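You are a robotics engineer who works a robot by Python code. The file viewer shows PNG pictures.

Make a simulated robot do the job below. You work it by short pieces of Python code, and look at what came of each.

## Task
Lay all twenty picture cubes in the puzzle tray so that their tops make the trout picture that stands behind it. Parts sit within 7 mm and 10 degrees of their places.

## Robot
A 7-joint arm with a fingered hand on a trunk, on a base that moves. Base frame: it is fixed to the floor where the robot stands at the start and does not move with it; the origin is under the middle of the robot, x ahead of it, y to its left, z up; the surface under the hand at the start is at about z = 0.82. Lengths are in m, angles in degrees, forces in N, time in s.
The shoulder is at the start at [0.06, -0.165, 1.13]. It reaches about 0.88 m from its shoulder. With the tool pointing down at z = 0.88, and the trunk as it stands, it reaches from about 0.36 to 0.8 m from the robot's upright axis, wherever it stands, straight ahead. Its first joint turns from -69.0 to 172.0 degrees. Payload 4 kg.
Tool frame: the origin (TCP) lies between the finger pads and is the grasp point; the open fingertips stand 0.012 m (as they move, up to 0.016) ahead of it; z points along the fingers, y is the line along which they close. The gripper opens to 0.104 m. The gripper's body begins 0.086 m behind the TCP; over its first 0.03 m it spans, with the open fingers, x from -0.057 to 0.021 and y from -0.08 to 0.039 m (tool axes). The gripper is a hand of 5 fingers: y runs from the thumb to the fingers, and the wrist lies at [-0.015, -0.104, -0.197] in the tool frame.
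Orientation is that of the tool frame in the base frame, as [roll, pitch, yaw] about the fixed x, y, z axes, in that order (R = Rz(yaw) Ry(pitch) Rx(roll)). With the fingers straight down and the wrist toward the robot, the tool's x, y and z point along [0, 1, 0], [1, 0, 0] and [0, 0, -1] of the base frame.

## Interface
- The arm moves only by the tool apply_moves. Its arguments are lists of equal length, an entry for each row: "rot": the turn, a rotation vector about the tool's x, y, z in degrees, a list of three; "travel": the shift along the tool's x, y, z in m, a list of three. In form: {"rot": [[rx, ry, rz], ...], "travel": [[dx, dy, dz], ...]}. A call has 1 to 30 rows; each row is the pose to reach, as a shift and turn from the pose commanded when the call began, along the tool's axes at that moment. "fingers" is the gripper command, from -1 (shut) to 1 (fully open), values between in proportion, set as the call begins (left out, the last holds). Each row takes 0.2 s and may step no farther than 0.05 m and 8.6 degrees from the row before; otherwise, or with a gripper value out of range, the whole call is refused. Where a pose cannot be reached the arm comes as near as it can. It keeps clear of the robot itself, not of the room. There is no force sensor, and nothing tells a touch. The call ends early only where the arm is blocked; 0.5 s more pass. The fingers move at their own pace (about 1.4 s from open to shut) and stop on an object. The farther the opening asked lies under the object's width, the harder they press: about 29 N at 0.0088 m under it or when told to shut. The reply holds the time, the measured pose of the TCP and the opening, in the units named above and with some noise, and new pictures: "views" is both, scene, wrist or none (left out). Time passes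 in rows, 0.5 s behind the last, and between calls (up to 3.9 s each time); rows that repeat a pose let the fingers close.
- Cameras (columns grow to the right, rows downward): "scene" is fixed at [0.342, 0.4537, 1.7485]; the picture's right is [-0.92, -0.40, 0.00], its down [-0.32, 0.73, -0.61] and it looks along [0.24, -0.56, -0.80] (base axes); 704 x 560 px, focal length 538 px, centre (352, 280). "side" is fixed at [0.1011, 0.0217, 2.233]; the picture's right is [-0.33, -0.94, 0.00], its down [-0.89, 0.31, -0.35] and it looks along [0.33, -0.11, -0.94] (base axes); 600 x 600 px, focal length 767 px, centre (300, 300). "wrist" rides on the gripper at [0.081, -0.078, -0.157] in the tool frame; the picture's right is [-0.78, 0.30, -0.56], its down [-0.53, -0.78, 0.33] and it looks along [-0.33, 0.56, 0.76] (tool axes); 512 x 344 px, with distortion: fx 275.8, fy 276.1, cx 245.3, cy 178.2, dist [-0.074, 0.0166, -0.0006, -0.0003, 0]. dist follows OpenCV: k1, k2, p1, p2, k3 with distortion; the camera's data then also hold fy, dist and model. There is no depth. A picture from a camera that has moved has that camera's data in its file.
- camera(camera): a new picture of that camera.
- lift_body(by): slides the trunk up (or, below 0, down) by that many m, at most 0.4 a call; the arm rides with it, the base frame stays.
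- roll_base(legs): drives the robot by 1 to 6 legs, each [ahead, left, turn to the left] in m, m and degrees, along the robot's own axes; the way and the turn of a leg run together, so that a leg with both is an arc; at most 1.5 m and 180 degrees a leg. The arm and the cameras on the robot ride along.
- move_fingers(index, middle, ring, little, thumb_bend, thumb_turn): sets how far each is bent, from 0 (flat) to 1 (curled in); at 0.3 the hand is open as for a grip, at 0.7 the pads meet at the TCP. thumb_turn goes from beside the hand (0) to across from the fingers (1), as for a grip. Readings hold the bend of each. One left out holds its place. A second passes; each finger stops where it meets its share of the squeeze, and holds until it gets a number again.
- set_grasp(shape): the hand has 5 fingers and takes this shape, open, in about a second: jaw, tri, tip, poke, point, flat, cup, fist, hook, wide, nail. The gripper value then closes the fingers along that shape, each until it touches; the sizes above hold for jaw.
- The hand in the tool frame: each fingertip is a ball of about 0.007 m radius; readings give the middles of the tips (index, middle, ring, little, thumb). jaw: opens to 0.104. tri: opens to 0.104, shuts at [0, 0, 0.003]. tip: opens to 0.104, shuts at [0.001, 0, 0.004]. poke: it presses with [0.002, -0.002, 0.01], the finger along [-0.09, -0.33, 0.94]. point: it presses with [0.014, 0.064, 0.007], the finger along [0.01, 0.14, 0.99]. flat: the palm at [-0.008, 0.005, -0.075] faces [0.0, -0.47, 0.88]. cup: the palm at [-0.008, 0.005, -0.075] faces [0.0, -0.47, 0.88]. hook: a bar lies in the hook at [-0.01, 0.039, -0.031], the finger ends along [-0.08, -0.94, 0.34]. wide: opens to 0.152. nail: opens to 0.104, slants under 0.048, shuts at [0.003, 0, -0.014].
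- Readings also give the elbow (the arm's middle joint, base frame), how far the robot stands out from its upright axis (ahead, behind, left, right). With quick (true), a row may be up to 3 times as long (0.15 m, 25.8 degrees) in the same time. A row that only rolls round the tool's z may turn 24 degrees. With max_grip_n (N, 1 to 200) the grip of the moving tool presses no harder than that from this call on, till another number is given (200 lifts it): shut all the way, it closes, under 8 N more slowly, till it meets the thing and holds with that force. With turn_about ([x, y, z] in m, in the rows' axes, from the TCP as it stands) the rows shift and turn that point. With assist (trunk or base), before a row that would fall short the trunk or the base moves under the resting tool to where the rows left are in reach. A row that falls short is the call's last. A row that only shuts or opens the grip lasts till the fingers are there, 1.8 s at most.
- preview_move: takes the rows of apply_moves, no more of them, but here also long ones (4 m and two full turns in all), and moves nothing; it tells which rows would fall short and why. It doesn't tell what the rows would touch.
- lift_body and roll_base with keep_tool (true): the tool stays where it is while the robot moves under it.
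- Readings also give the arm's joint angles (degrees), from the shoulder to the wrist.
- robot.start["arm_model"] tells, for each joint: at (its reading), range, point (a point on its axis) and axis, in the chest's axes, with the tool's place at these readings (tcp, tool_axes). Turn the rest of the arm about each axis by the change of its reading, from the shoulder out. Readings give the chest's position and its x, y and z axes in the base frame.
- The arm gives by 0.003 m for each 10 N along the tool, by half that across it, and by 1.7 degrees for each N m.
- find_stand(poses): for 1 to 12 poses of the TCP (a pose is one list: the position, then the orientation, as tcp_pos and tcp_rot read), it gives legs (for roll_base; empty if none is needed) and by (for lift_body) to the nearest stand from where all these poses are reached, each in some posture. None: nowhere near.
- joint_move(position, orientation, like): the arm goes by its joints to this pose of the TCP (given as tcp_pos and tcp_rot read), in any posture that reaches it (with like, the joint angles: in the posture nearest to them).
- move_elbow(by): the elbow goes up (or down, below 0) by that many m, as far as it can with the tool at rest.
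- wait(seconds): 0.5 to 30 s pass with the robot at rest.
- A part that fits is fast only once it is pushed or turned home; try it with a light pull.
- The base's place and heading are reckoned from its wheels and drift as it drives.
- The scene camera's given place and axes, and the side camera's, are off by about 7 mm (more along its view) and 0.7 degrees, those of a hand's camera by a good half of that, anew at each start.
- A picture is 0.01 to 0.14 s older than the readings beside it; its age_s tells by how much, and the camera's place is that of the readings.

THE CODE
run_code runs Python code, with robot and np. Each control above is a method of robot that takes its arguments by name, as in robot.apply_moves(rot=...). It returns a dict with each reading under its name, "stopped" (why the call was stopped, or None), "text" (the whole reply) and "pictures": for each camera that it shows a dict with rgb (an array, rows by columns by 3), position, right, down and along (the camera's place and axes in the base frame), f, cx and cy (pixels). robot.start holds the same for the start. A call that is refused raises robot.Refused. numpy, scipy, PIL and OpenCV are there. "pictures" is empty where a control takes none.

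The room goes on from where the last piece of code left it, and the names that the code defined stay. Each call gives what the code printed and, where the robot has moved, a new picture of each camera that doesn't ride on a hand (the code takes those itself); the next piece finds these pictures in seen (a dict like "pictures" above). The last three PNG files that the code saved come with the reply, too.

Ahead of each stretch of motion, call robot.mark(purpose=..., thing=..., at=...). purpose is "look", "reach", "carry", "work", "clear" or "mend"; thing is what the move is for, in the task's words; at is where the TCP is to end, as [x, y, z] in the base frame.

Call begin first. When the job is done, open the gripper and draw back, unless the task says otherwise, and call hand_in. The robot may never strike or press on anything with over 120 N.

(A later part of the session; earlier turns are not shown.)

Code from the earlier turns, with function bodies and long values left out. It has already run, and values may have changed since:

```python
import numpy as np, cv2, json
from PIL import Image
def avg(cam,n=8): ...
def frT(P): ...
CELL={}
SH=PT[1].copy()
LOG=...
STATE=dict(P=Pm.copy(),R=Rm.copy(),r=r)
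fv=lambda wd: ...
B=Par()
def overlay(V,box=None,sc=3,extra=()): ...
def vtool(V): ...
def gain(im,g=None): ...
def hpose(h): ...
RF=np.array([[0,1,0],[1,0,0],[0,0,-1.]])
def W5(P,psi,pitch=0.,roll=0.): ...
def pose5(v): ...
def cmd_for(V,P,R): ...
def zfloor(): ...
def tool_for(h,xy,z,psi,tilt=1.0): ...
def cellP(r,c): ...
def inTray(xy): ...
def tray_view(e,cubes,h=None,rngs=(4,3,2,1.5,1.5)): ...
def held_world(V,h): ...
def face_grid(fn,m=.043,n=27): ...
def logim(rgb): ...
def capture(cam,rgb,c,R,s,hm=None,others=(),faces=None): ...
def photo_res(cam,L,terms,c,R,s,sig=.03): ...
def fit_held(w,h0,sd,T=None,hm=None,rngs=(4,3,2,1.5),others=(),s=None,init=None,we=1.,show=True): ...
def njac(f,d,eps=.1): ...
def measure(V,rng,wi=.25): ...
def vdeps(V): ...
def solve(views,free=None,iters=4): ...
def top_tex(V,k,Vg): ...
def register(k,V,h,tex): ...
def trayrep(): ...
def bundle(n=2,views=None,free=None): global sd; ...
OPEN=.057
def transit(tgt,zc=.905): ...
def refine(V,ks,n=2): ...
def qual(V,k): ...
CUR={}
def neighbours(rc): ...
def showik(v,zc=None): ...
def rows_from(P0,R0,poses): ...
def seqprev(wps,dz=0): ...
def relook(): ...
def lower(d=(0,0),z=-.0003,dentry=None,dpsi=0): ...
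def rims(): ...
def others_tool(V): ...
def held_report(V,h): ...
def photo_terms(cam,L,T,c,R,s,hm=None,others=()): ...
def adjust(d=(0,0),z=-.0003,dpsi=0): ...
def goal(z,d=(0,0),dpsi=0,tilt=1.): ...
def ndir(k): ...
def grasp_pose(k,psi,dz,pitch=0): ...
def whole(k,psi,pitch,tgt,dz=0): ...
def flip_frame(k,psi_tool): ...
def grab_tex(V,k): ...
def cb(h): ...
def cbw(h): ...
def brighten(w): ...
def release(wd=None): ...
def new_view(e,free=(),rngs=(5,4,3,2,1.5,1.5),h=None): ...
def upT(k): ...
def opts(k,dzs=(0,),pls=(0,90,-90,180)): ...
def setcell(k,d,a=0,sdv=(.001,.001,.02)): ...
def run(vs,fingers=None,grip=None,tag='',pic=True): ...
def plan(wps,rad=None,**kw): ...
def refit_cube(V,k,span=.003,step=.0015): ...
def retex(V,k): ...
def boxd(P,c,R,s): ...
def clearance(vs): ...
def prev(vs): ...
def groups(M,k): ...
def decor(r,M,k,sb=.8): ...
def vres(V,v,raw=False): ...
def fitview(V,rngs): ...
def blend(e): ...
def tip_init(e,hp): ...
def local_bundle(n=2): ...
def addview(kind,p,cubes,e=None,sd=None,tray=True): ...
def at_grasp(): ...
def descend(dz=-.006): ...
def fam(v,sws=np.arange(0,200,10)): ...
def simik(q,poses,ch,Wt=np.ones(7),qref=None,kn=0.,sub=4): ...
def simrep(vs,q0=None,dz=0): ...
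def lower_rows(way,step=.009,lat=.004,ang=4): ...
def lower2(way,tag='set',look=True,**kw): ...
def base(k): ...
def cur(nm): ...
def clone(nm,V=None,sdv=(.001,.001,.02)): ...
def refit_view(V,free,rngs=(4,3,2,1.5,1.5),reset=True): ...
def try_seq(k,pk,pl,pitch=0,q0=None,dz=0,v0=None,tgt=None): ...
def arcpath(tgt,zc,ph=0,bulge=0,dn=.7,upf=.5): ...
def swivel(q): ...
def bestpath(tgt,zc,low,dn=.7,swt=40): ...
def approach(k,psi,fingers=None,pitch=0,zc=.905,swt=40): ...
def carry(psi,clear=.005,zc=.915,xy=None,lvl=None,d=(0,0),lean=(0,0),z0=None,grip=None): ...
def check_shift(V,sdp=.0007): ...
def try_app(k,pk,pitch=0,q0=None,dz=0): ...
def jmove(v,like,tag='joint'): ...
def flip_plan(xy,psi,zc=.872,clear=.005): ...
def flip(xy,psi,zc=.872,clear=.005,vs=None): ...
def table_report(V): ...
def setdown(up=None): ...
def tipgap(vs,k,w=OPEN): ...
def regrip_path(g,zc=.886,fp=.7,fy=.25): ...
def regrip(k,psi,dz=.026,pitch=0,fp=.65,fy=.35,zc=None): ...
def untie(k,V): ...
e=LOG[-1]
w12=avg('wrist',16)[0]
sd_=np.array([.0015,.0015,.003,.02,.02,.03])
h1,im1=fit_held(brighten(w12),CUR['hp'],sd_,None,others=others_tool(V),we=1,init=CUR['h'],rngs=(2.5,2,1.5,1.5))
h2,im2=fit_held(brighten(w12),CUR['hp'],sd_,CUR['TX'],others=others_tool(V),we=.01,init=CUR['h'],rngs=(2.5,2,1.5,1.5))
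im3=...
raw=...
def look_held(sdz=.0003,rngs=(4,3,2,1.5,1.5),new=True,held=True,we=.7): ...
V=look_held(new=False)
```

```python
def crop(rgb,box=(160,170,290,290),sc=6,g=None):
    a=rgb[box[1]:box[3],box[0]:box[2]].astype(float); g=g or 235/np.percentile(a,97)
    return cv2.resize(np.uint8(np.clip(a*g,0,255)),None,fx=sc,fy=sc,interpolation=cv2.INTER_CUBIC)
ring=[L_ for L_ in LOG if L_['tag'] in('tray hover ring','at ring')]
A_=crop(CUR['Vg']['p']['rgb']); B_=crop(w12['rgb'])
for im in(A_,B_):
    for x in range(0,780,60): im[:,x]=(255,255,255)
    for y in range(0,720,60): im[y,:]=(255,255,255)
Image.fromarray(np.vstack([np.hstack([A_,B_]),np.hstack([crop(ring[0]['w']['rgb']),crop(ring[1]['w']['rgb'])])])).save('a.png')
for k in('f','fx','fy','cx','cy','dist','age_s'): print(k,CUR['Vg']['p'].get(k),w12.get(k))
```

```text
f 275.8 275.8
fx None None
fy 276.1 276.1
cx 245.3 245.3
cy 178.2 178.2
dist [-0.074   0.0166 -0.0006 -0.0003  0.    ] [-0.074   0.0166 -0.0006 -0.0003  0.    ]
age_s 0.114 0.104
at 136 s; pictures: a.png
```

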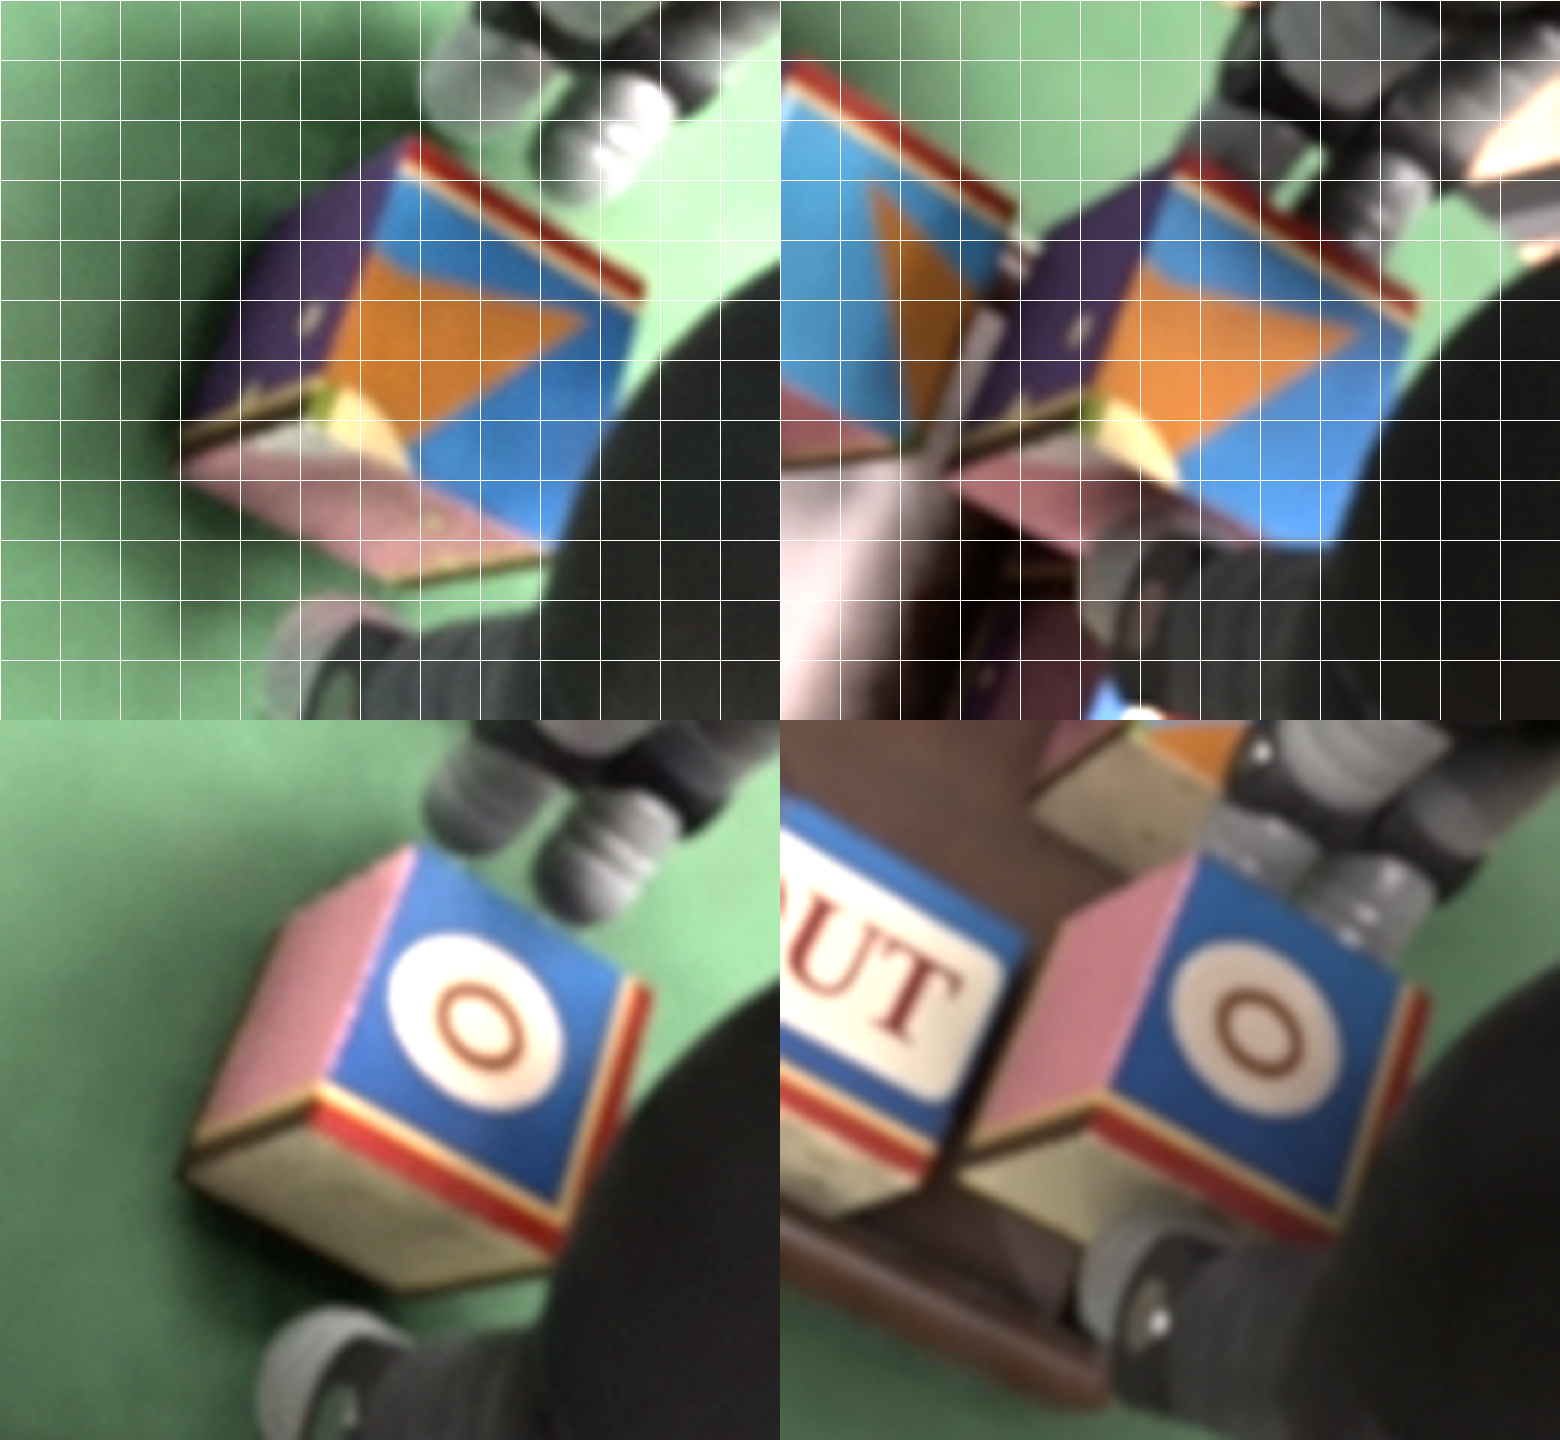

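```python
CUR['hp'][2]=.0122; CUR['h']=h1.copy(); V=look_held(sdz=.00005,new=False)
db=1.0
V=lower2([(39.5,-2.5,db,10,0),(35.2,-2.5,db,10,0),(35,.7,db,10,0),(35,.8,db,9,0),(32.5,.8,db,5,0),(28,.5,db,0,0)],tag='enter',look=False,step=.004,lat=.002,ang=2.5)
V=look_held(sdz=.00005,rngs=(3,2,1.5)); kB=clone('pinkB',V,sdv=(.002,.001,.02)); refit_view(V,[kB]); V=look_held(sdz=.00005,new=False); trayrep()
```

```text
held mm [ 0.47 -2.01 12.42] deg [ 1.72  0.52 -0.39] bottom [ 0.63 -2.54 30.13] sd [0.12 0.14 0.22] [0.2  0.18 0.11] n 45 res 0.5 0.72
  tips [[9.6, 22.4, 4.2], [-8.8, 22.3, 4.3], [-0.2, -25.5, 3.3]] mid -1.57 prior [ 0.2 -1.8 12.2]
  -> bottom off cell [-1.95  2.93] height 40.7 yaw -0.66 lean [ 9.6 -1.7] view [-1.2 -0.4  0.4  0.1  0.6 -0.4]
10 rows {'q': [20, 23, 39, 75, -32, -89, 64], 'margin': 20, 'step': 2.5, 'q2max': 26, 'q6max': -89, 'elbz': 1.02, 'pole': 0.36}
t 138.6 T[ 0.7595 -0.2984  0.8837] err mm [-1.3  0.2 -0.5] deg [0.07 0.07 0.02] w 0.0324 q [20.3, 22.3, 38.8, 75.8, -32.3, -89.4, 63.9] elb [ 0.45 -0.07  1.02] zc 1.2993 
held mm [ 0.42 -1.94 12.19] deg [ 1.03 -0.8   0.17] bottom [ 0.17 -2.26 29.91] sd [0.08 0.05 0.05] [0.16 0.2  0.11] n 33 res 0.4 0.63
  tips [[9.6, 22.4, 4.2], [-8.8, 22.3, 4.3], [0.6, -25.3, 3.1]] mid -1.47 prior [ 0.2 -1.7 12.2]
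  -> bottom off cell [-0.65  0.42] height 28.0 yaw -0.78 lean [1.1 0.9] view [-0.9 -0.1  1.1  1.3  3.9  5.1]
held mm [ 0.4  -1.94 12.2 ] deg [ 1.02 -0.84  0.19] bottom [ 0.14 -2.25 29.91] sd [0.08 0.05 0.05] [0.16 0.2  0.11] n 33 res 0.38 0.63
  tips [[9.6, 22.4, 4.2], [-8.8, 22.3, 4.3], [0.6, -25.3, 3.1]] mid -1.47 prior [ 0.2 -1.7 12.2]
  -> bottom off cell [0.41 0.74] height 29.0 yaw -0.48 lean [1.1 0.7] view [-0.8 -0.8 -0.2  2.1  0.2 -0.2]
       .        |       .        |       .        |       .        |       .        
       .        |       .        | +0.1 -0.6 +0.4d|       .        | -0.1 +0.7 -0.2d
       .        |       .        |       .        |       .        |       .        
 -0.3 +1.0 +0.1d| +0.2 +1.3 -0.0d| +0.4 +0.4 -0.3d| +0.4 +1.2 +0.0d| +0.3 +1.3 +0.2d
at 139 s; pictures: scene, side, a.png
```

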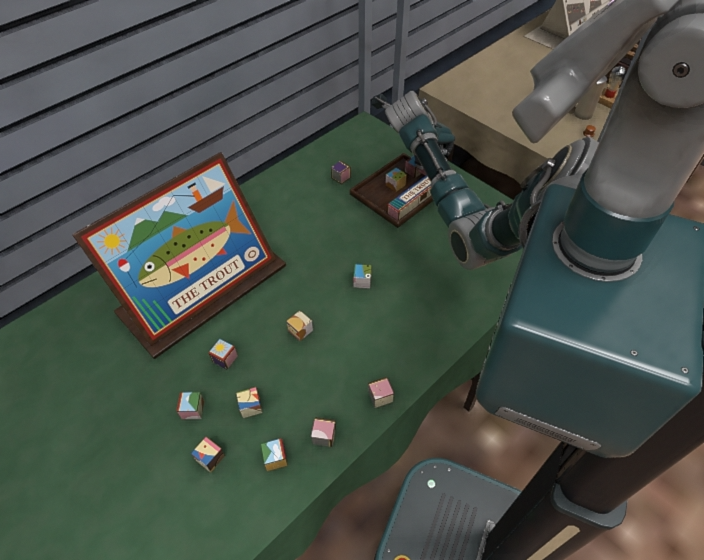

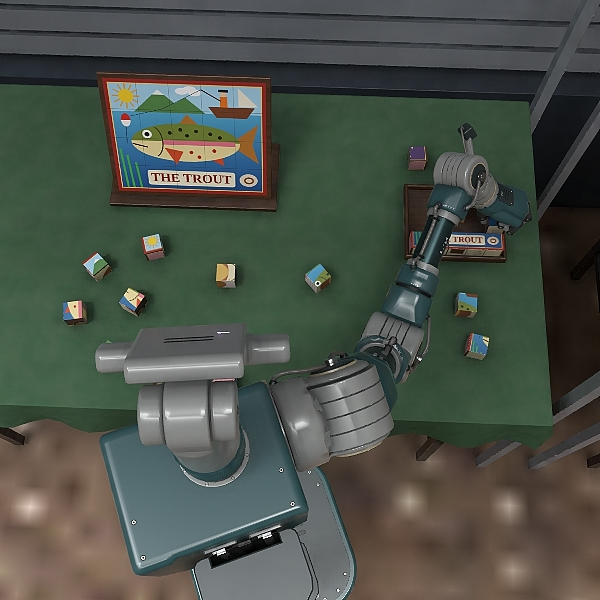

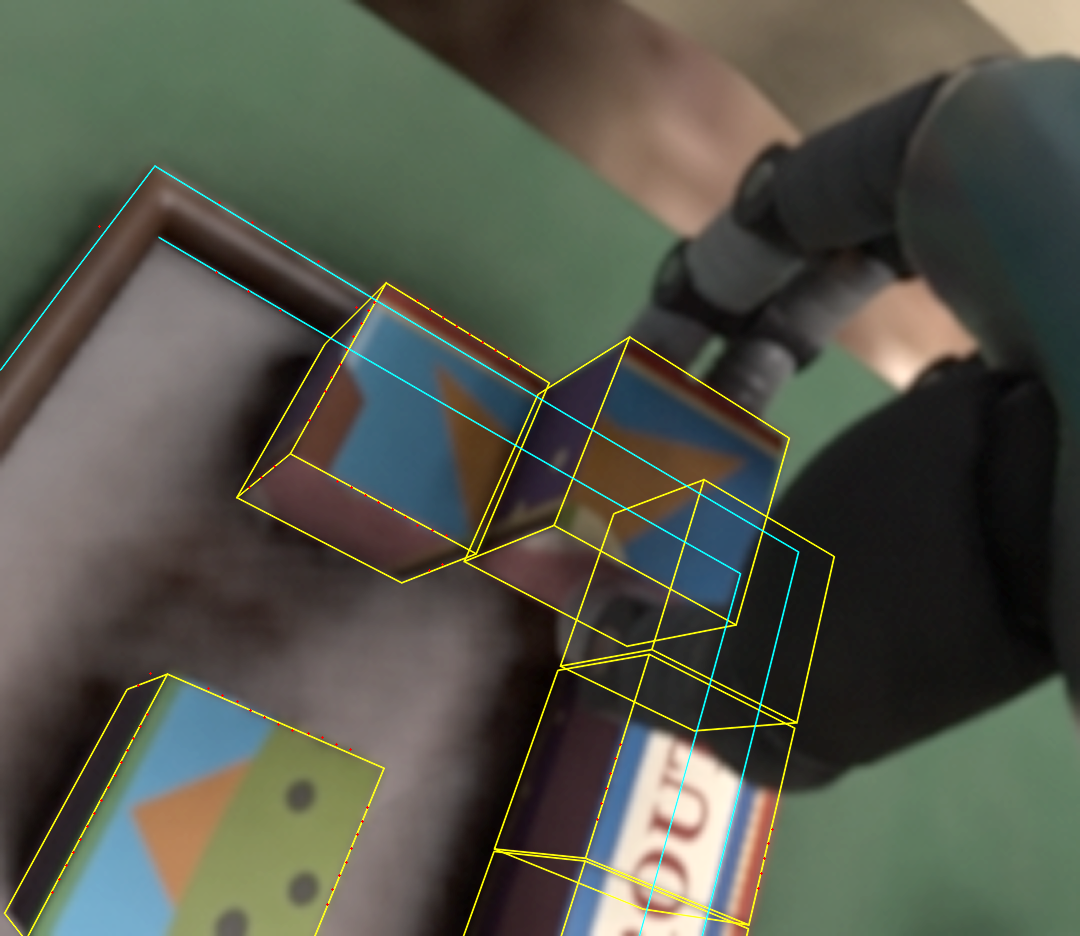

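```python
lower2([(20,.2,1.3),(14,.2,1.6),(8,.2,1.6),(2,.2,1.0),(0,.2,.9)],look=False,step=.007)
V=look_held(sdz=.0002,rngs=(3,2,1.5))
```

```text
6 rows {'q': [19, 22, 40, 72, -31, -84, 66], 'margin': 27, 'step': 1.3, 'q2max': 22, 'q6max': -84, 'elbz': 1.01, 'pole': 0.36}
t 140.0 T[ 0.7597 -0.2989  0.856 ] err mm [-0.4 -0.1  0.8] deg [ 0.07 -0.45 -0.01] w 0.0324 q [19.3, 21.5, 39.6, 72.8, -31.5, -85.2, 65.7] elb [ 0.45 -0.07  1.01] zc 1.2994 
held mm [ 0.36 -1.4  12.71] deg [ 0.65 -0.39  0.15] bottom [ 0.24 -1.61 30.43] sd [0.16 0.15 0.23] [0.2  0.24 0.11] n 30 res 0.26 0.71
  tips [[9.6, 22.4, 4.2], [-8.8, 22.3, 4.3], [-0.5, -25.0, 3.5]] mid -1.32 prior [ 0.2 -1.5 12.2]
  -> bottom off cell [-0.8  -0.24] height 0.5 yaw -0.12 lean [-0.   0.5] view [0.1 0.2 0.4 3.7 1.9 4.8]
at 140 s; pictures: scene, side, a.png
```

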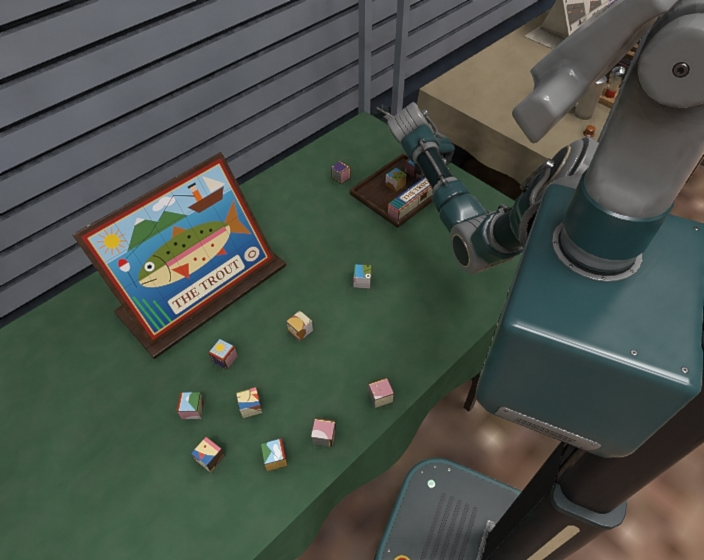

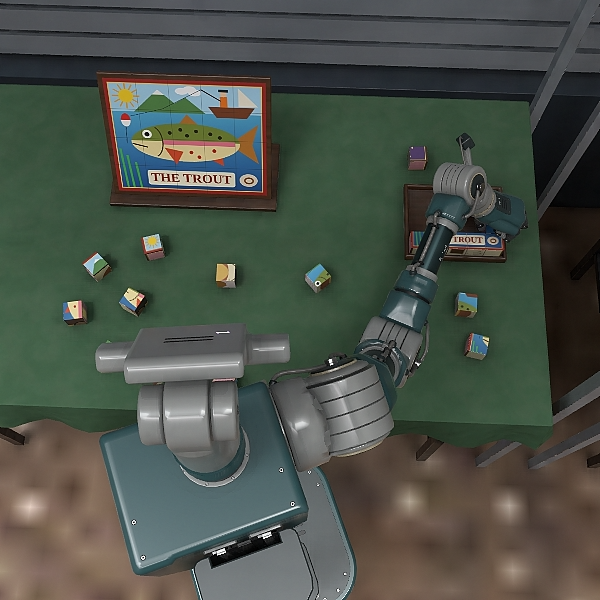

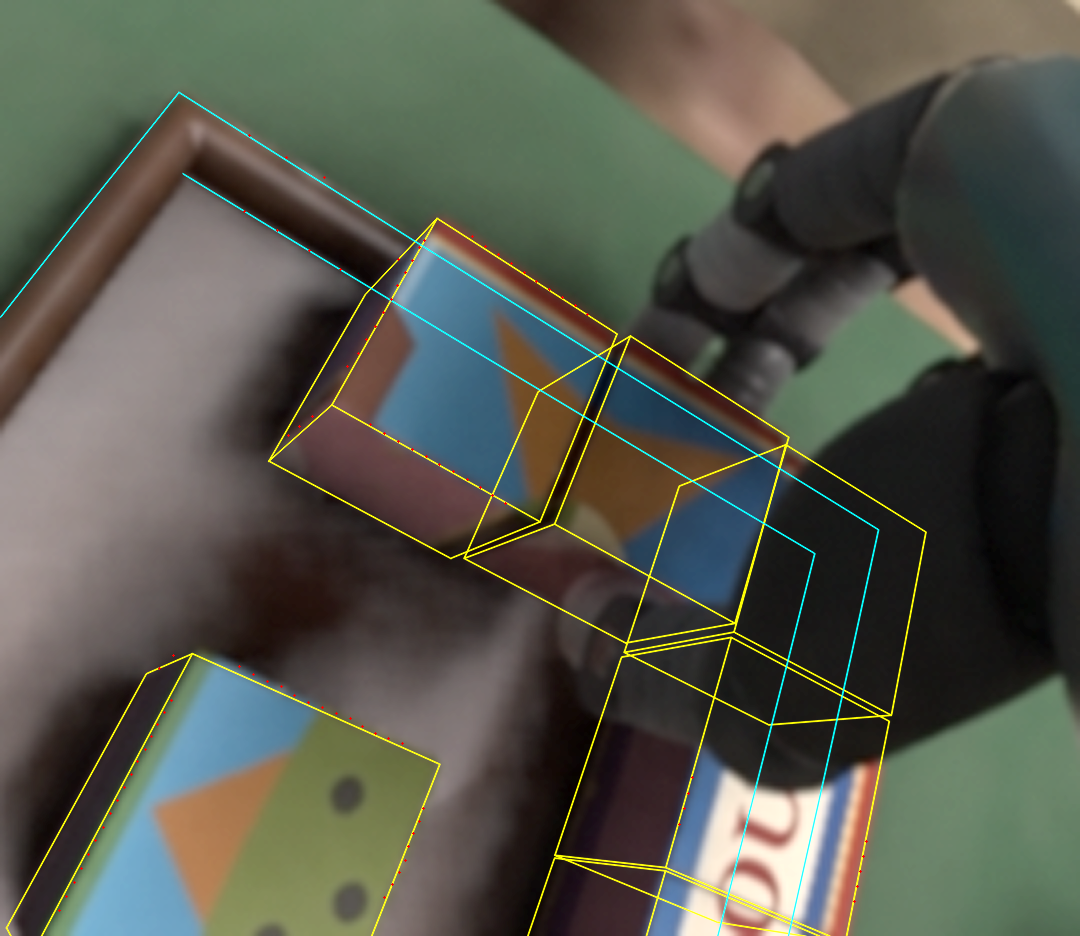

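```python
V=release(.053)
for k,pk,pt in [('purple',3,45),('tan',2,-45),('pinkC',64,0),('pinkC',156,-45),('pinkD',38,45),('mouth',-102,0),('sun',16,0)]:
    g=grasp_pose(k,pk,.036,pt); low=grasp_pose(k,pk,-.006,pt); vs=arcpath(g,.91,0,0); s=simrep(vs+[low]); print(k,pk,pt,len(vs),s,round(swivel(s['q'])),clearance(vs+[low]))
```

```text
t 141.7 T[ 0.7598 -0.2989  0.8555] err mm [-0.2 -0.1  0.3] deg [ 0.07 -0.45 -0.01] w 0.0519 q [19.3, 21.5, 39.6, 72.7, -31.4, -85.1, 65.8] elb [ 0.45 -0.07  1.01] zc 1.2993 
held mm [ 0.04 -1.27 12.08] deg [ 1.1  -0.27  0.11] bottom [-0.04 -1.61 29.8 ] sd [0.17 0.17 0.25] [0.21 0.26 0.13] n 27 res 0.38 0.76
  tips [[9.5, 33.3, 4.0], [-8.8, 32.7, 3.9], [0.2, -33.5, 2.6]] mid -0.25 prior [ 0.2 -1.5 12.2]
  -> bottom off cell [-0.76 -0.36] height -0.3 yaw -0.07 lean [-0.2  0.1] view [-0.4  0.4  1.2  3.7  1.1  4.9]
       .        |       .        |       .        |       .        |       .        
       .        |       .        | +0.1 -0.6 +0.4d|       .        | -0.1 +0.7 -0.2d
       .        |       .        |       .        |       .        | -0.8 +0.1 +0.1d
 -0.3 +1.0 +0.1d| +0.2 +1.3 -0.0d| +0.4 +0.4 -0.3d| +0.4 +1.2 +0.0d| +0.3 +1.3 +0.2d
purple 3 45 15 {'q': [60, 39, 142, 21, -51, -66, -58], 'margin': 5, 'step': 52.3, 'q2max': 40, 'q6max': -63, 'elbz': 1.0, 'pole': 0.3} -118 {'picture': 0.274, 'foot': 0.258, 'pole': 0.266, 'cubes': 0.026}
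tan 2 -45 15 {'q': [14, -5, -36, 83, -53, -102, 32], 'margin': 5, 'step': 7.2, 'q2max': 22, 'q6max': -88, 'elbz': 0.97, 'pole': 0.36} 5 {'picture': 0.111, 'foot': 0.096, 'pole': 0.291, 'cubes': 0.02}
pinkC 64 0 21 {'q': [-16, 38, -40, 134, 10, -60, 10], 'margin': 0, 'step': 21.7, 'q2max': 52, 'q6max': -60, 'elbz': 0.97, 'pole': 0.21} 34 {'picture': 0.254, 'foot': 0.234, 'pole': 0.283, 'cubes': 0.034}
pinkC 156 -45 28 {'q': [5, 60, -60, 122, 89, -30, -129], 'margin': 3, 'step': 18.2, 'q2max': 74, 'q6max': -18, 'elbz': 0.98, 'pole': 0.15} 85 {'picture': 0.254, 'foot': 0.233, 'pole': 0.288, 'cubes': 0.026}
pinkD 38 45 19 {'q': [-21, 2, -14, 114, 41, -57, 2], 'margin': 5, 'step': 11.7, 'q2max': 22, 'q6max': -57, 'elbz': 0.96, 'pole': 0.36} -5 {'picture': 0.217, 'foot': 0.197, 'pole': 0.286, 'cubes': 0.025}
mouth -102 0 8 {'q': [-8, -3, 53, 116, -31, -96, 66], 'margin': 10, 'step': 9.3, 'q2max': 22, 'q6max': -88, 'elbz': 0.96, 'pole': 0.31} 6 {'picture': 0.315, 'foot': 0.339, 'pole': 0.132, 'cubes': 0.034}
sun 16 0 18 {'q': [17, -9, -21, 85, -19, -72, 29], 'margin': 13, 'step': 7.8, 'q2max': 22, 'q6max': -72, 'elbz': 0.97, 'pole': 0.36} -2 {'picture': 0.07, 'foot': 0.055, 'pole': 0.291, 'cubes': 0.034}
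at 142 s; pictures: scene, side, a.png
```

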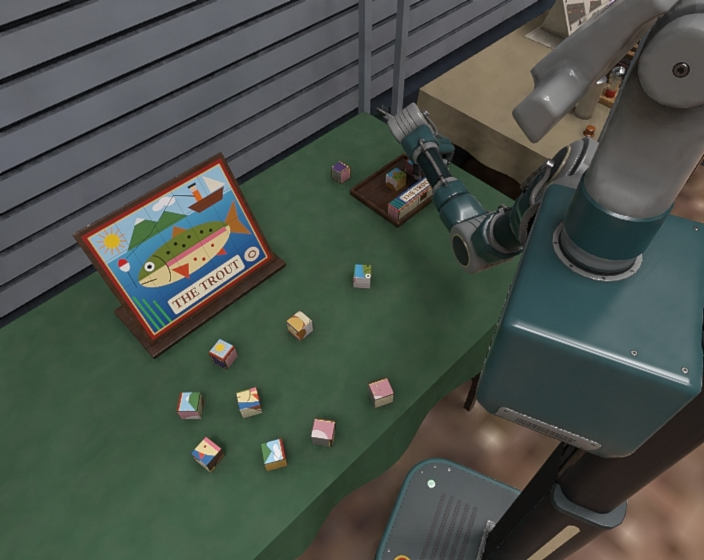

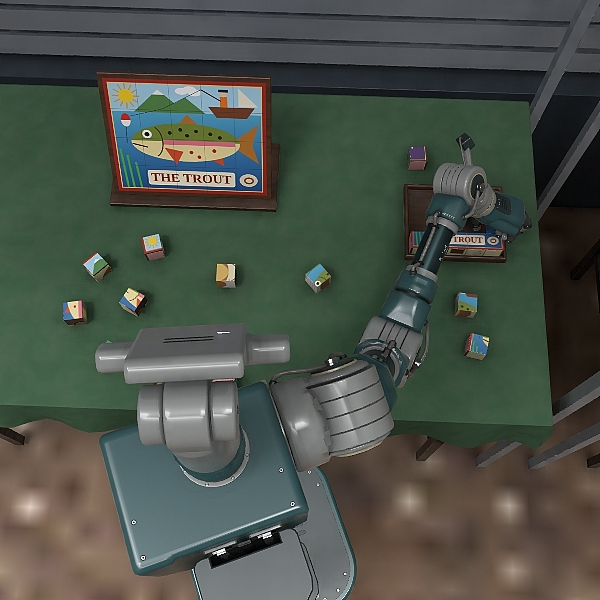

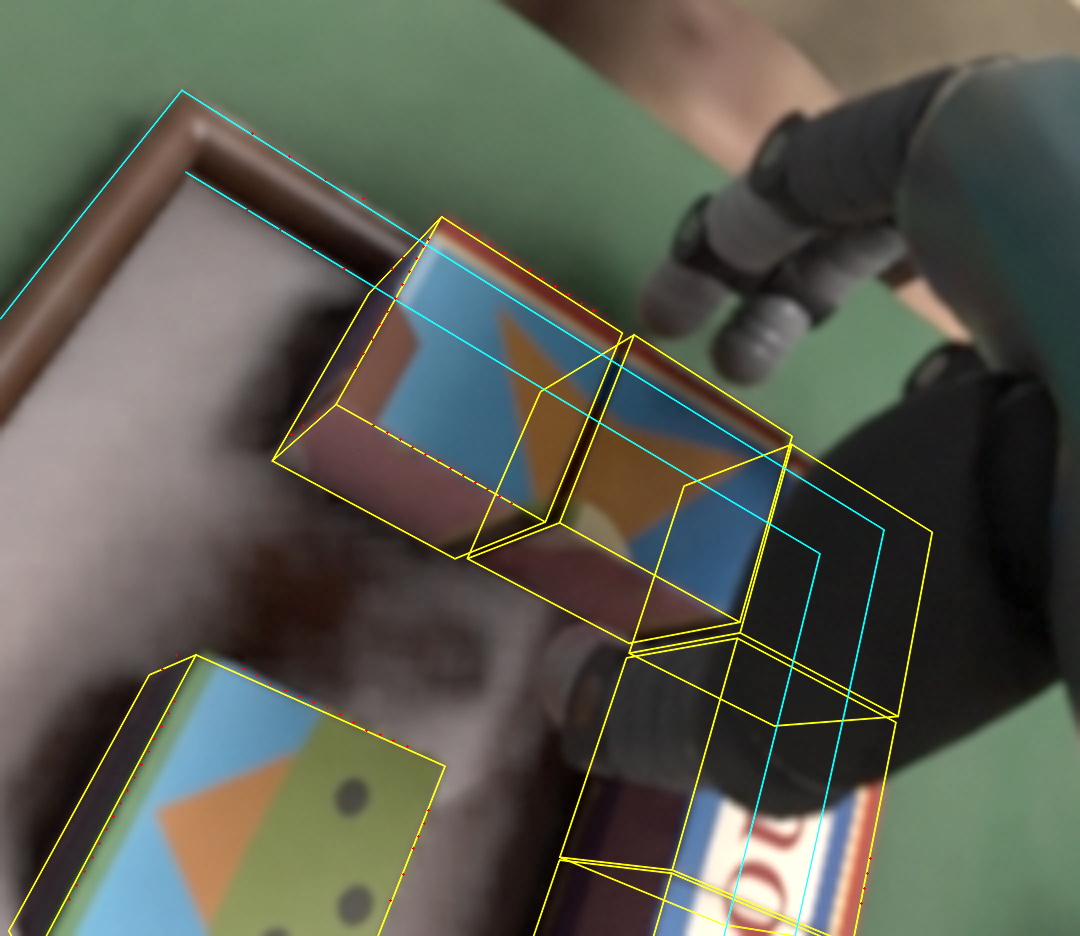

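```python
def cellv(k,psi,z=.896): return W5([*cellP(*CELL[k]),z],psi)
def flipv(xy,psi,pitch,z=.848): return W5([*frT(np.array(xy)),z],psi,pitch)
def chain(steps,q0=None,v0=None,dz=0,show=True):
    sv_=STATE['v']; q=q0 or STATE['r']['joint angles']; v=sv_ if v0 is None else v0; out=[]
    try:
        for st in steps:
            nm,t=st[:2]; ph,bu=(st[2:4] if len(st)>2 else (0,0)); STATE['v']=v; low=t.copy(); low[2]=.85 if nm.startswith('>') else .845
            vs=arcpath(t,.91,ph,bu)+[low]; s=simrep(vs,q,dz); q=s['q']; v=low; out.append(s)
            if show: print(f'{nm:10s}',len(vs),s,round(swivel(q)),clearance(vs)['picture'])
    finally: STATE['v']=sv_
    return q,v
q1,v1=chain([('mouth',grasp_pose('mouth',-102,.032)),('>mouth',cellv('mouth',-90))])
print()
for ps,xy in((90,(.60,-.06)),(60,(.62,-.06))):
    chain([('pinkC',grasp_pose('pinkC',156,.036,-45)),('flip',flipv(xy,ps,45)),('regrip',flipv(xy,ps-90,0,.88)),('>pinkC',cellv('pinkC',90))],q1,v1); print()
q2,v2=chain([('sun',grasp_pose('sun',16,.032)),('>sun',cellv('sun',-90)),('cloud',grasp_pose('cloud',150,.032)),('>cloud',cellv('cloud',-90))],q1,v1)
```

```text
mouth      9 {'q': [-8, -3, 53, 115, -31, -95, 66], 'margin': 10, 'step': 9.3, 'q2max': 22, 'q6max': -88, 'elbz': 0.96, 'pole': 0.31} 6 0.315
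>mouth     10 {'q': [21, 8, 31, 82, -40, -94, 73], 'margin': 8, 'step': 6.5, 'q2max': 9, 'q6max': -94, 'elbz': 0.96, 'pole': 0.31} -5 0.185

pinkC      29 {'q': [14, 62, -71, 122, 92, -25, -129], 'margin': 2, 'step': 21.0, 'q2max': 73, 'q6max': -19, 'elbz': 0.96, 'pole': 0.16} 90 0.182
flip       18 {'q': [32, 61, -62, 59, 128, -90, -74], 'margin': 10, 'step': 12.9, 'q2max': 79, 'q6max': -25, 'elbz': 1.15, 'pole': 0.17} 101 0.21
regrip     16 {'q': [-66, 112, -6, 125, 164, 51, -36], 'margin': 0, 'step': 27.8, 'q2max': 134, 'q6max': 57, 'elbz': 1.17, 'pole': 0.14} 156 0.218
>pinkC     15 {'q': [-66, 118, 3, 71, 9, 46, 50], 'margin': 0, 'step': 45.3, 'q2max': 131, 'q6max': 56, 'elbz': 1.35, 'pole': 0.21} 154 0.238

pinkC      29 {'q': [14, 62, -71, 122, 92, -25, -129], 'margin': 2, 'step': 21.0, 'q2max': 73, 'q6max': -19, 'elbz': 0.96, 'pole': 0.16} 90 0.182
flip       20 {'q': [20, 70, -58, 66, 148, -70, -66], 'margin': 9, 'step': 14.2, 'q2max': 84, 'q6max': -26, 'elbz': 1.15, 'pole': 0.16} 112 0.219
regrip     16 {'q': [-64, 139, -23, 125, 164, 48, 18], 'margin': 0, 'step': 83.0, 'q2max': 140, 'q6max': 55, 'elbz': 1.2, 'pole': 0.14} -173 0.225
>pinkC     18 {'q': [-66, 118, 3, 71, 9, 46, 50], 'margin': 0, 'step': 33.3, 'q2max': 146, 'q6max': 56, 'elbz': 1.35, 'pole': 0.27} 154 0.237

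sun        17 {'q': [17, -9, -21, 85, -20, -71, 29], 'margin': 13, 'step': 6.6, 'q2max': 8, 'q6max': -71, 'elbz': 0.97, 'pole': 0.45} -2 0.069
>sun       17 {'q': [33, 14, 28, 60, -41, -89, 79], 'margin': 13, 'step': 7.1, 'q2max': 14, 'q6max': -75, 'elbz': 0.98, 'pole': 0.46} -5 0.05
cloud      30 {'q': [30, 0, -48, 79, 59, -92, -78], 'margin': 17, 'step': 9.4, 'q2max': 19, 'q6max': -81, 'elbz': 0.96, 'pole': 0.38} 25 0.121
>cloud     30 {'q': [33, 21, 30, 55, -36, -84, 76], 'margin': 17, 'step': 9.3, 'q2max': 23, 'q6max': -80, 'elbz': 0.97, 'pole': 0.35} -1 0.138
at 142 s; pictures: none, as the robot has not moved
```

```python
def scost(s,sw,n,swt=25): return max(0,10-s['margin'])*1.5+max(0,s['step']-13)*2+max(0,s['q2max']-70)*.5+max(0,s['q6max']+20)*.5+max(0,abs(sw-swt)-25)*.3+n*.3+max(0,.12-s['pole'])*1000+max(0,.95-s['elbz'])*1000
def lead(tgt,zc,ph,bu,pp):
    v=STATE['v']; a=v.copy(); a[2]=max(zc,v[2]); b=tgt.copy(); b[2]=max(zc,tgt[2]+.004)
    m=(a+b)/2; m[:2]+=(b[:2]-a[:2])*ph; m[4:]+=(b[4:]-a[4:])*pp; u=m[:2]-(np.array(STATE['r']['chest position'])[:2]+SH[:2]); m[:2]+=u/np.linalg.norm(u)*bu
    D=lambda p,q:max(np.linalg.norm(p[:2]-q[:2]),np.linalg.norm(p[3:]-q[3:])/8.2*.045,1e-3)
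    fa=min(.45,.045/D(a,m)); fb_=min(.45,.045/D(m,b))
    return plan([a,m,b,tgt],[(.5,fa),(1-fa,1-fb_),(fb_,.7)])
def search(t,q,v,dz=0,zc=.905,phs=(0,-.35,.35),bus=(0,.1),pps=(0,-.45,.45),top=1,nm=''):
    sv_=STATE['v']; STATE['v']=v; out=[]; low=t.copy(); low[2]=.847
    try:
        for ph in phs:
            for bu in bus:
                for pp in (pps if np.abs(t[4]-v[4])>20 else (0,)):
                    vs=lead(t,zc,ph,bu,pp)+[low]; s=simrep(vs,q,dz); sw=swivel(s['q']); out.append((scost(s,sw,len(vs))+abs(ph)*3+bu*20+abs(pp)*2,ph,bu,pp,len(vs),s,round(sw)))
    finally: STATE['v']=sv_
    out.sort(key=lambda x:x[0])
    for o in out[:top]: print(nm,round(o[0],1),*o[1:])
    return out[0][5]['q'],low
import time; t0=time.time()
showik(grasp_pose('pinkC',156,-.006,-45))
for dz in(0,.08):
    qa,va=search(grasp_pose('pinkC',156,.036,-45),q1,v1,dz,top=2,nm='pinkC tilt')
    search(grasp_pose('pinkC',66,.032),STATE['r']['joint angles'],STATE['v'],dz,top=2,nm='pinkC top')
print(time.time()-t0)
```

```text
-20 [ -22  -22   22  122   43 -116 -164] [0.15 0.09 1.  ] -1.0
0 [ -27   -5   10  122   56 -103 -152] [ 0.15 -0.01  0.99] 12.0
20 [ -28   12    0  122   65  -87 -143] [ 0.18 -0.1   1.  ] 22.0
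40 [ -27   28  -12  122   73  -70 -137] [ 0.24 -0.17  1.02] 22.0
60 [ -20   45  -27  122   80  -53 -132] [ 0.31 -0.22  1.06] 22.0
80 [  -3   58  -51  122   87  -35 -129] [ 0.39 -0.24  1.11] 22.0
100 [  30   64  -90  122   97  -17 -130] [ 0.48 -0.23  1.15] 22.0
120 [  63   58 -130  122 -160   -3  135] [ 0.55 -0.18  1.2 ] 4.0
pinkC tilt 14.0 -0.35 0.1 -0.45 29 {'q': [-22, 40, -21, 122, 78, -58, -133], 'margin': 11, 'step': 8.6, 'q2max': 45, 'q6max': -55, 'elbz': 0.98, 'pole': 0.24} 54
pinkC tilt 15.4 -0.35 0 -0.45 29 {'q': [-19, 45, -27, 122, 80, -52, -132], 'margin': 9, 'step': 8.9, 'q2max': 52, 'q6max': -46, 'elbz': 0.97, 'pole': 0.21} 61
pinkC top 23.4 0.35 0.1 0 23 {'q': [-26, 26, -28, 134, 13, -62, -6], 'margin': 1, 'step': 10.2, 'q2max': 26, 'q6max': -62, 'elbz': 0.96, 'pole': 0.34} 17
pinkC top 23.6 0 0.1 0 22 {'q': [-30, 17, -21, 134, 14, -65, -18], 'margin': 0, 'step': 8.7, 'q2max': 22, 'q6max': -65, 'elbz': 0.97, 'pole': 0.36} 7
pinkC tilt 18.0 -0.35 0.1 -0.45 29 {'q': [-11, 45, -42, 107, 89, -42, -145], 'margin': 25, 'step': 11.6, 'q2max': 60, 'q6max': -27, 'elbz': 1.05, 'pole': 0.18} 68
pinkC tilt 27.5 -0.35 0 -0.45 29 {'q': [1, 52, -59, 107, 97, -31, -146], 'margin': 22, 'step': 15.9, 'q2max': 67, 'q6max': -17, 'elbz': 1.05, 'pole': 0.17} 82
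pinkC top 6.6 0 0 0 22 {'q': [-27, 22, -27, 120, 14, -49, -13], 'margin': 12, 'step': 12.6, 'q2max': 23, 'q6max': -49, 'elbz': 1.05, 'pole': 0.36} 14
pinkC top 7.9 -0.35 0 0 23 {'q': [-30, 16, -21, 120, 16, -51, -22], 'margin': 13, 'step': 9.9, 'q2max': 21, 'q6max': -51, 'elbz': 1.06, 'pole': 0.31} 7
3.9715664386749268
at 142 s; pictures: none, as the robot has not moved
```

```python
qa,va=search(grasp_pose('pinkC',156,.036,-45),q1,v1,0,nm='pinkC tilt')
for ps,xy,pl in((90,(.62,-.06),90),(45,(.66,-.06),90),(0,(.70,-.04),-90),(120,(.58,.02),90),(60,(.58,.14),90),(90,(.58,.14),90)):
    print(ps,xy,pl)
    qb,vb=search(flipv(xy,ps,45),qa,va,zc=.89,nm='  flip')
    qc,vc=search(flipv(xy,ps-180+pl if pl>0 else ps+90,0,.88),qb,vb,zc=.88,phs=(0,),bus=(0,),nm='  regrip')
    qd,vd=search(cellv('pinkC',pl),qc,vc,nm='  place')
```

```text
pinkC tilt 14.0 -0.35 0.1 -0.45 29 {'q': [-22, 40, -21, 122, 78, -58, -133], 'margin': 11, 'step': 8.6, 'q2max': 45, 'q6max': -55, 'elbz': 0.98, 'pole': 0.24} 54
90 (0.62, -0.06) 90
  flip 14.2 0.35 0 -0.45 19 {'q': [22, 50, -27, 53, 103, -105, -69], 'margin': 10, 'step': 10.9, 'q2max': 68, 'q6max': -54, 'elbz': 1.05, 'pole': 0.16} 72
  regrip 26.1 0 0 0.45 16 {'q': [-36, 39, 12, 122, 16, -57, 41], 'margin': 10, 'step': 20.9, 'q2max': 69, 'q6max': -30, 'elbz': 1.08, 'pole': 0.16} 65
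  place 26.2 0 0.1 0 15 {'q': [35, 52, -22, 34, 94, -85, -108], 'margin': 17, 'step': 19.7, 'q2max': 75, 'q6max': -34, 'elbz': 1.09, 'pole': 0.15} 63
45 (0.66, -0.06) 90
  flip 8.5 0 0 0 21 {'q': [-3, 44, 11, 65, 102, -84, -43], 'margin': 12, 'step': 11.1, 'q2max': 48, 'q6max': -59, 'elbz': 1.05, 'pole': 0.22} 57
  regrip 7.3 0 0 0.45 16 {'q': [-12, 16, 11, 116, -14, -88, 60], 'margin': 21, 'step': 13.8, 'q2max': 46, 'q6max': -53, 'elbz': 0.98, 'pole': 0.21} 24
  place 6.9 0 0 0 20 {'q': [34, 49, -12, 34, 85, -88, -108], 'margin': 21, 'step': 12.3, 'q2max': 57, 'q6max': -57, 'elbz': 0.98, 'pole': 0.19} 53
0 (0.7, -0.04) -90
  flip 7.8 0 0 0 26 {'q': [-13, 19, 36, 91, 72, -63, -8], 'margin': 10, 'step': 10.5, 'q2max': 43, 'q6max': -59, 'elbz': 0.99, 'pole': 0.25} 31
  regrip 4.5 0 0 0 15 {'q': [1, 42, 9, 83, 78, -85, -81], 'margin': 27, 'step': 7.0, 'q2max': 44, 'q6max': -65, 'elbz': 0.99, 'pole': 0.25} 49
  place 7.5 0 0 0 25 {'q': [25, 13, 25, 71, -36, -94, 79], 'margin': 15, 'step': 8.0, 'q2max': 45, 'q6max': -72, 'elbz': 0.98, 'pole': 0.24} 1
120 (0.58, 0.02) 90
  flip 23.6 0 0 0 15 {'q': [26, 41, -36, 66, 91, -113, -71], 'margin': 0, 'step': 12.5, 'q2max': 47, 'q6max': -59, 'elbz': 1.05, 'pole': 0.23} 64
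  regrip 23.7 0 0 0.45 16 {'q': [-35, 36, 8, 126, 30, -52, 8], 'margin': 0, 'step': 11.4, 'q2max': 61, 'q6max': -46, 'elbz': 1.07, 'pole': 0.18} 60
  place 15.5 0.35 0.1 0 13 {'q': [34, 51, -17, 34, 90, -86, -108], 'margin': 13, 'step': 16.0, 'q2max': 63, 'q6max': -49, 'elbz': 1.07, 'pole': 0.17} 58
60 (0.58, 0.14) 90
  flip 6.0 0 0 0 20 {'q': [-2, 25, 4, 91, 81, -86, -28], 'margin': 11, 'step': 12.7, 'q2max': 42, 'q6max': -59, 'elbz': 0.99, 'pole': 0.25} 34
  regrip 18.9 0 0 0.45 16 {'q': [-17, -16, -5, 121, -44, -79, 47], 'margin': 6, 'step': 12.4, 'q2max': 26, 'q6max': -70, 'elbz': 0.97, 'pole': 0.32} -24
  place 11.4 0 0 0 18 {'q': [33, 46, 0, 34, 73, -91, -109], 'margin': 6, 'step': 12.1, 'q2max': 49, 'q6max': -76, 'elbz': 0.96, 'pole': 0.25} 41
90 (0.58, 0.14) 90
  flip 6.1 0.35 0 0 17 {'q': [16, 31, -18, 75, 88, -99, -44], 'margin': 14, 'step': 12.9, 'q2max': 43, 'q6max': -59, 'elbz': 1.02, 'pole': 0.25} 44
  regrip 4.5 0 0 0 15 {'q': [-19, 6, -10, 126, -18, -75, 34], 'margin': 12, 'step': 12.6, 'q2max': 36, 'q6max': -65, 'elbz': 0.97, 'pole': 0.28} 4
  place 7.5 0 0 0 14 {'q': [34, 49, -10, 34, 82, -89, -108], 'margin': 10, 'step': 14.5, 'q2max': 54, 'q6max': -65, 'elbz': 0.97, 'pole': 0.21} 51
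at 142 s; pictures: none, as the robot has not moved
```

```python
V=approach('mouth',-102,fingers=fv(OPEN),swt=20)
```

```text
clearance {'picture': 0.314, 'foot': 0.339, 'pole': 0.132, 'cubes': 0.034}
path 0 0 8 rows {'q': [-8, -3, 53, 116, -31, -96, 66], 'margin': 11, 'step': 9.0, 'q2max': 22, 'q6max': -88, 'elbz': 0.96, 'pole': 0.31} swivel 6 every row is in reach
t 144.4 T[ 0.5165 -0.2573  0.8872] err mm [ 0.4 -0.9  0.7] deg [0.2  0.   0.06] w 0.0557 q [-6.5, -0.5, 52.8, 121.1, -30.9, -102.4, 62.0] elb [ 0.26 -0.    0.96] zc 1.3004 
cube moved by [-0.   0.   0.1] quality (47, 0.21) view [-0.3  0.1  0.6  0.2 -0.4  0.3]
at 144 s; pictures: scene, side, a.png
```

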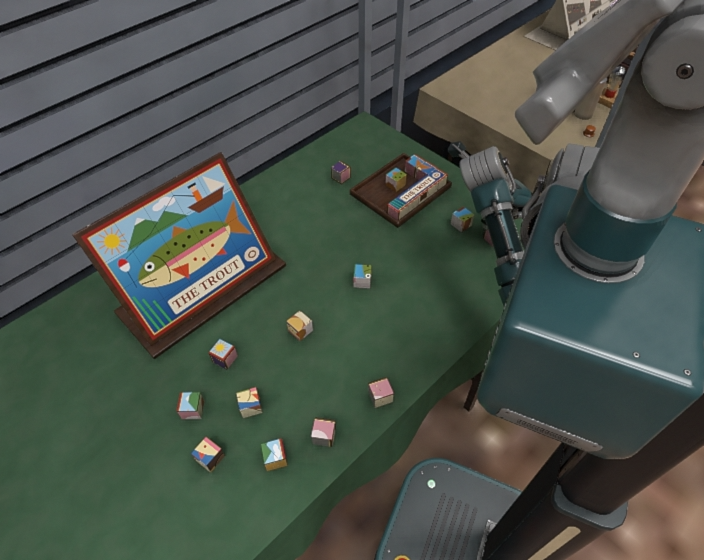

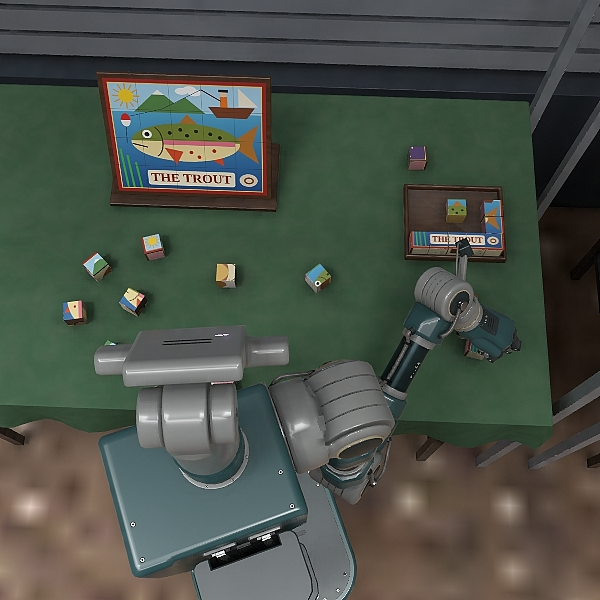

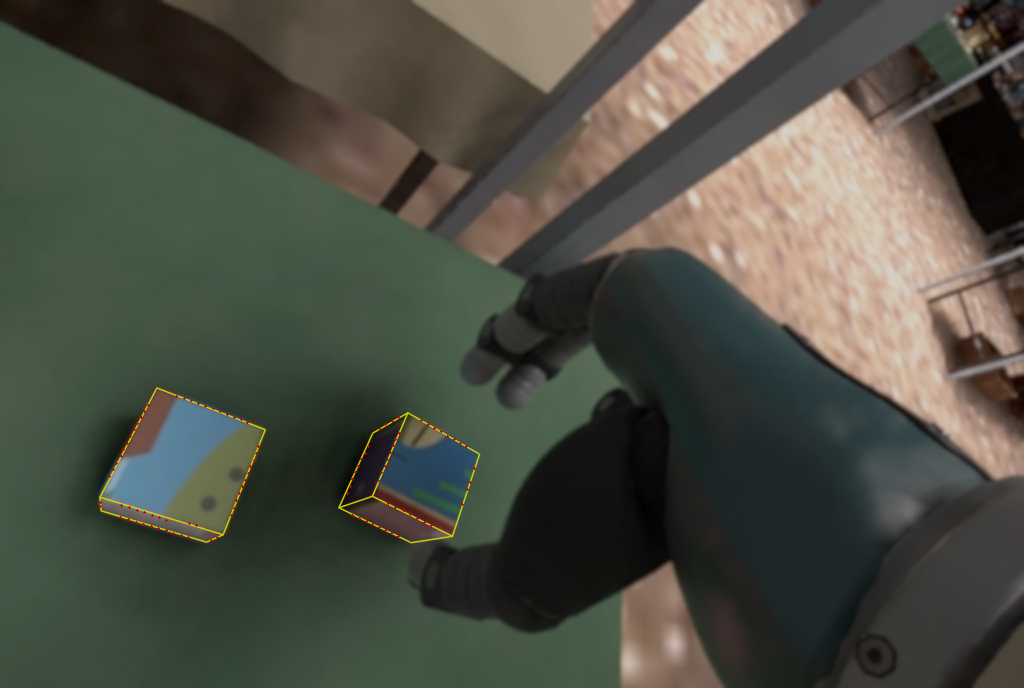

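```python
descend(-.006)
_lh=look_held
def look_held(sdz=.0001,rngs=(4,3,2,1.5,1.5),new=True,held=True,we=.6): return _lh(sdz,rngs,new,held,we)
V=carry(-90,d=(1.0,-.5),zc=.91); local_bundle(1); V=look_held(new=False)
```

```text
t 145.4 T[ 0.5167 -0.257   0.8488] err mm [ 0.3 -0.7  0.8] deg [ 0.2 -0.1  0.2] w 0.0557 q [-9.0, -1.4, 51.2, 115.8, -29.5, -96.9, 67.6] elb [ 0.25 -0.01  0.96] zc 1.3004 
in tool [-0.6 -0.  11.7] [-0.2  0.  -1. ] (49, 0.33) {'+z': 606, '+y': 547, '-x': 476}
clearance {'picture': 0.185, 'foot': 0.218, 'pole': 0.132, 'cubes': 0.034}
path 0 0 9 rows {'q': [21, 10, 29, 81, -38, -96, 75], 'margin': 7, 'step': 6.8, 'q2max': 11, 'q6max': -96, 'elbz': 0.96, 'pole': 0.31} swivel -2 every row is in reach
t 149.0 T[ 0.7627 -0.1536  0.8932] err mm [ 0.4 -1.3 -0.5] deg [ 0.1  -0.2  -0.17] w 0.0351 q [21.8, 10.5, 28.1, 86.8, -39.1, -101.5, 70.6] elb [0.44 0.   1.  ] zc 1.3007 
held mm [ 0.31 -0.05 11.8 ] deg [0.41 0.89 0.07] bottom [ 0.59 -0.18 29.52] sd [0.1  0.12 0.18] [0.18 0.25 0.13] n 47 res 0.43 0.74
  tips [[7.7, 23.7, 3.0], [-7.5, 24.6, 4.2], [-0.1, -24.8, 3.2]] mid -0.33 prior [-0.6 -0.5 11.7]
  -> bottom off cell [ 2.96 -1.15] height 38.7 yaw -0.63 lean [-0.6 -0.3] view [-1.4  0.4  0.3  1.7  3.6  0.3]
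       .        |       .        |       .        |       .        |       .        
       .        |       .        | +0.1 -0.6 +0.4d|       .        | +0.2 +0.8 -1.2d
       .        |       .        |       .        |       .        | -0.5 +0.2 +0.3d
 -0.3 +1.0 +0.1d| +0.1 +1.3 -0.0d| +0.4 +0.4 -0.3d| +0.4 +1.2 +0.1d| +0.2 +1.4 +0.3d
held mm [ 0.31 -0.05 11.8 ] deg [0.41 0.89 0.07] bottom [ 0.59 -0.18 29.52] sd [0.1  0.12 0.18] [0.18 0.25 0.13] n 47 res 0.43 0.74
  tips [[7.7, 23.7, 3.0], [-7.5, 24.6, 4.2], [-0.1, -24.8, 3.2]] mid -0.33 prior [-0.6 -0.5 11.7]
  -> bottom off cell [ 2.91 -1.27] height 38.6 yaw -0.57 lean [-0.6 -0.3] view [-1.4  0.3  0.4  1.6  3.1 -0.7]
at 149 s; pictures: scene, side, a.png
```

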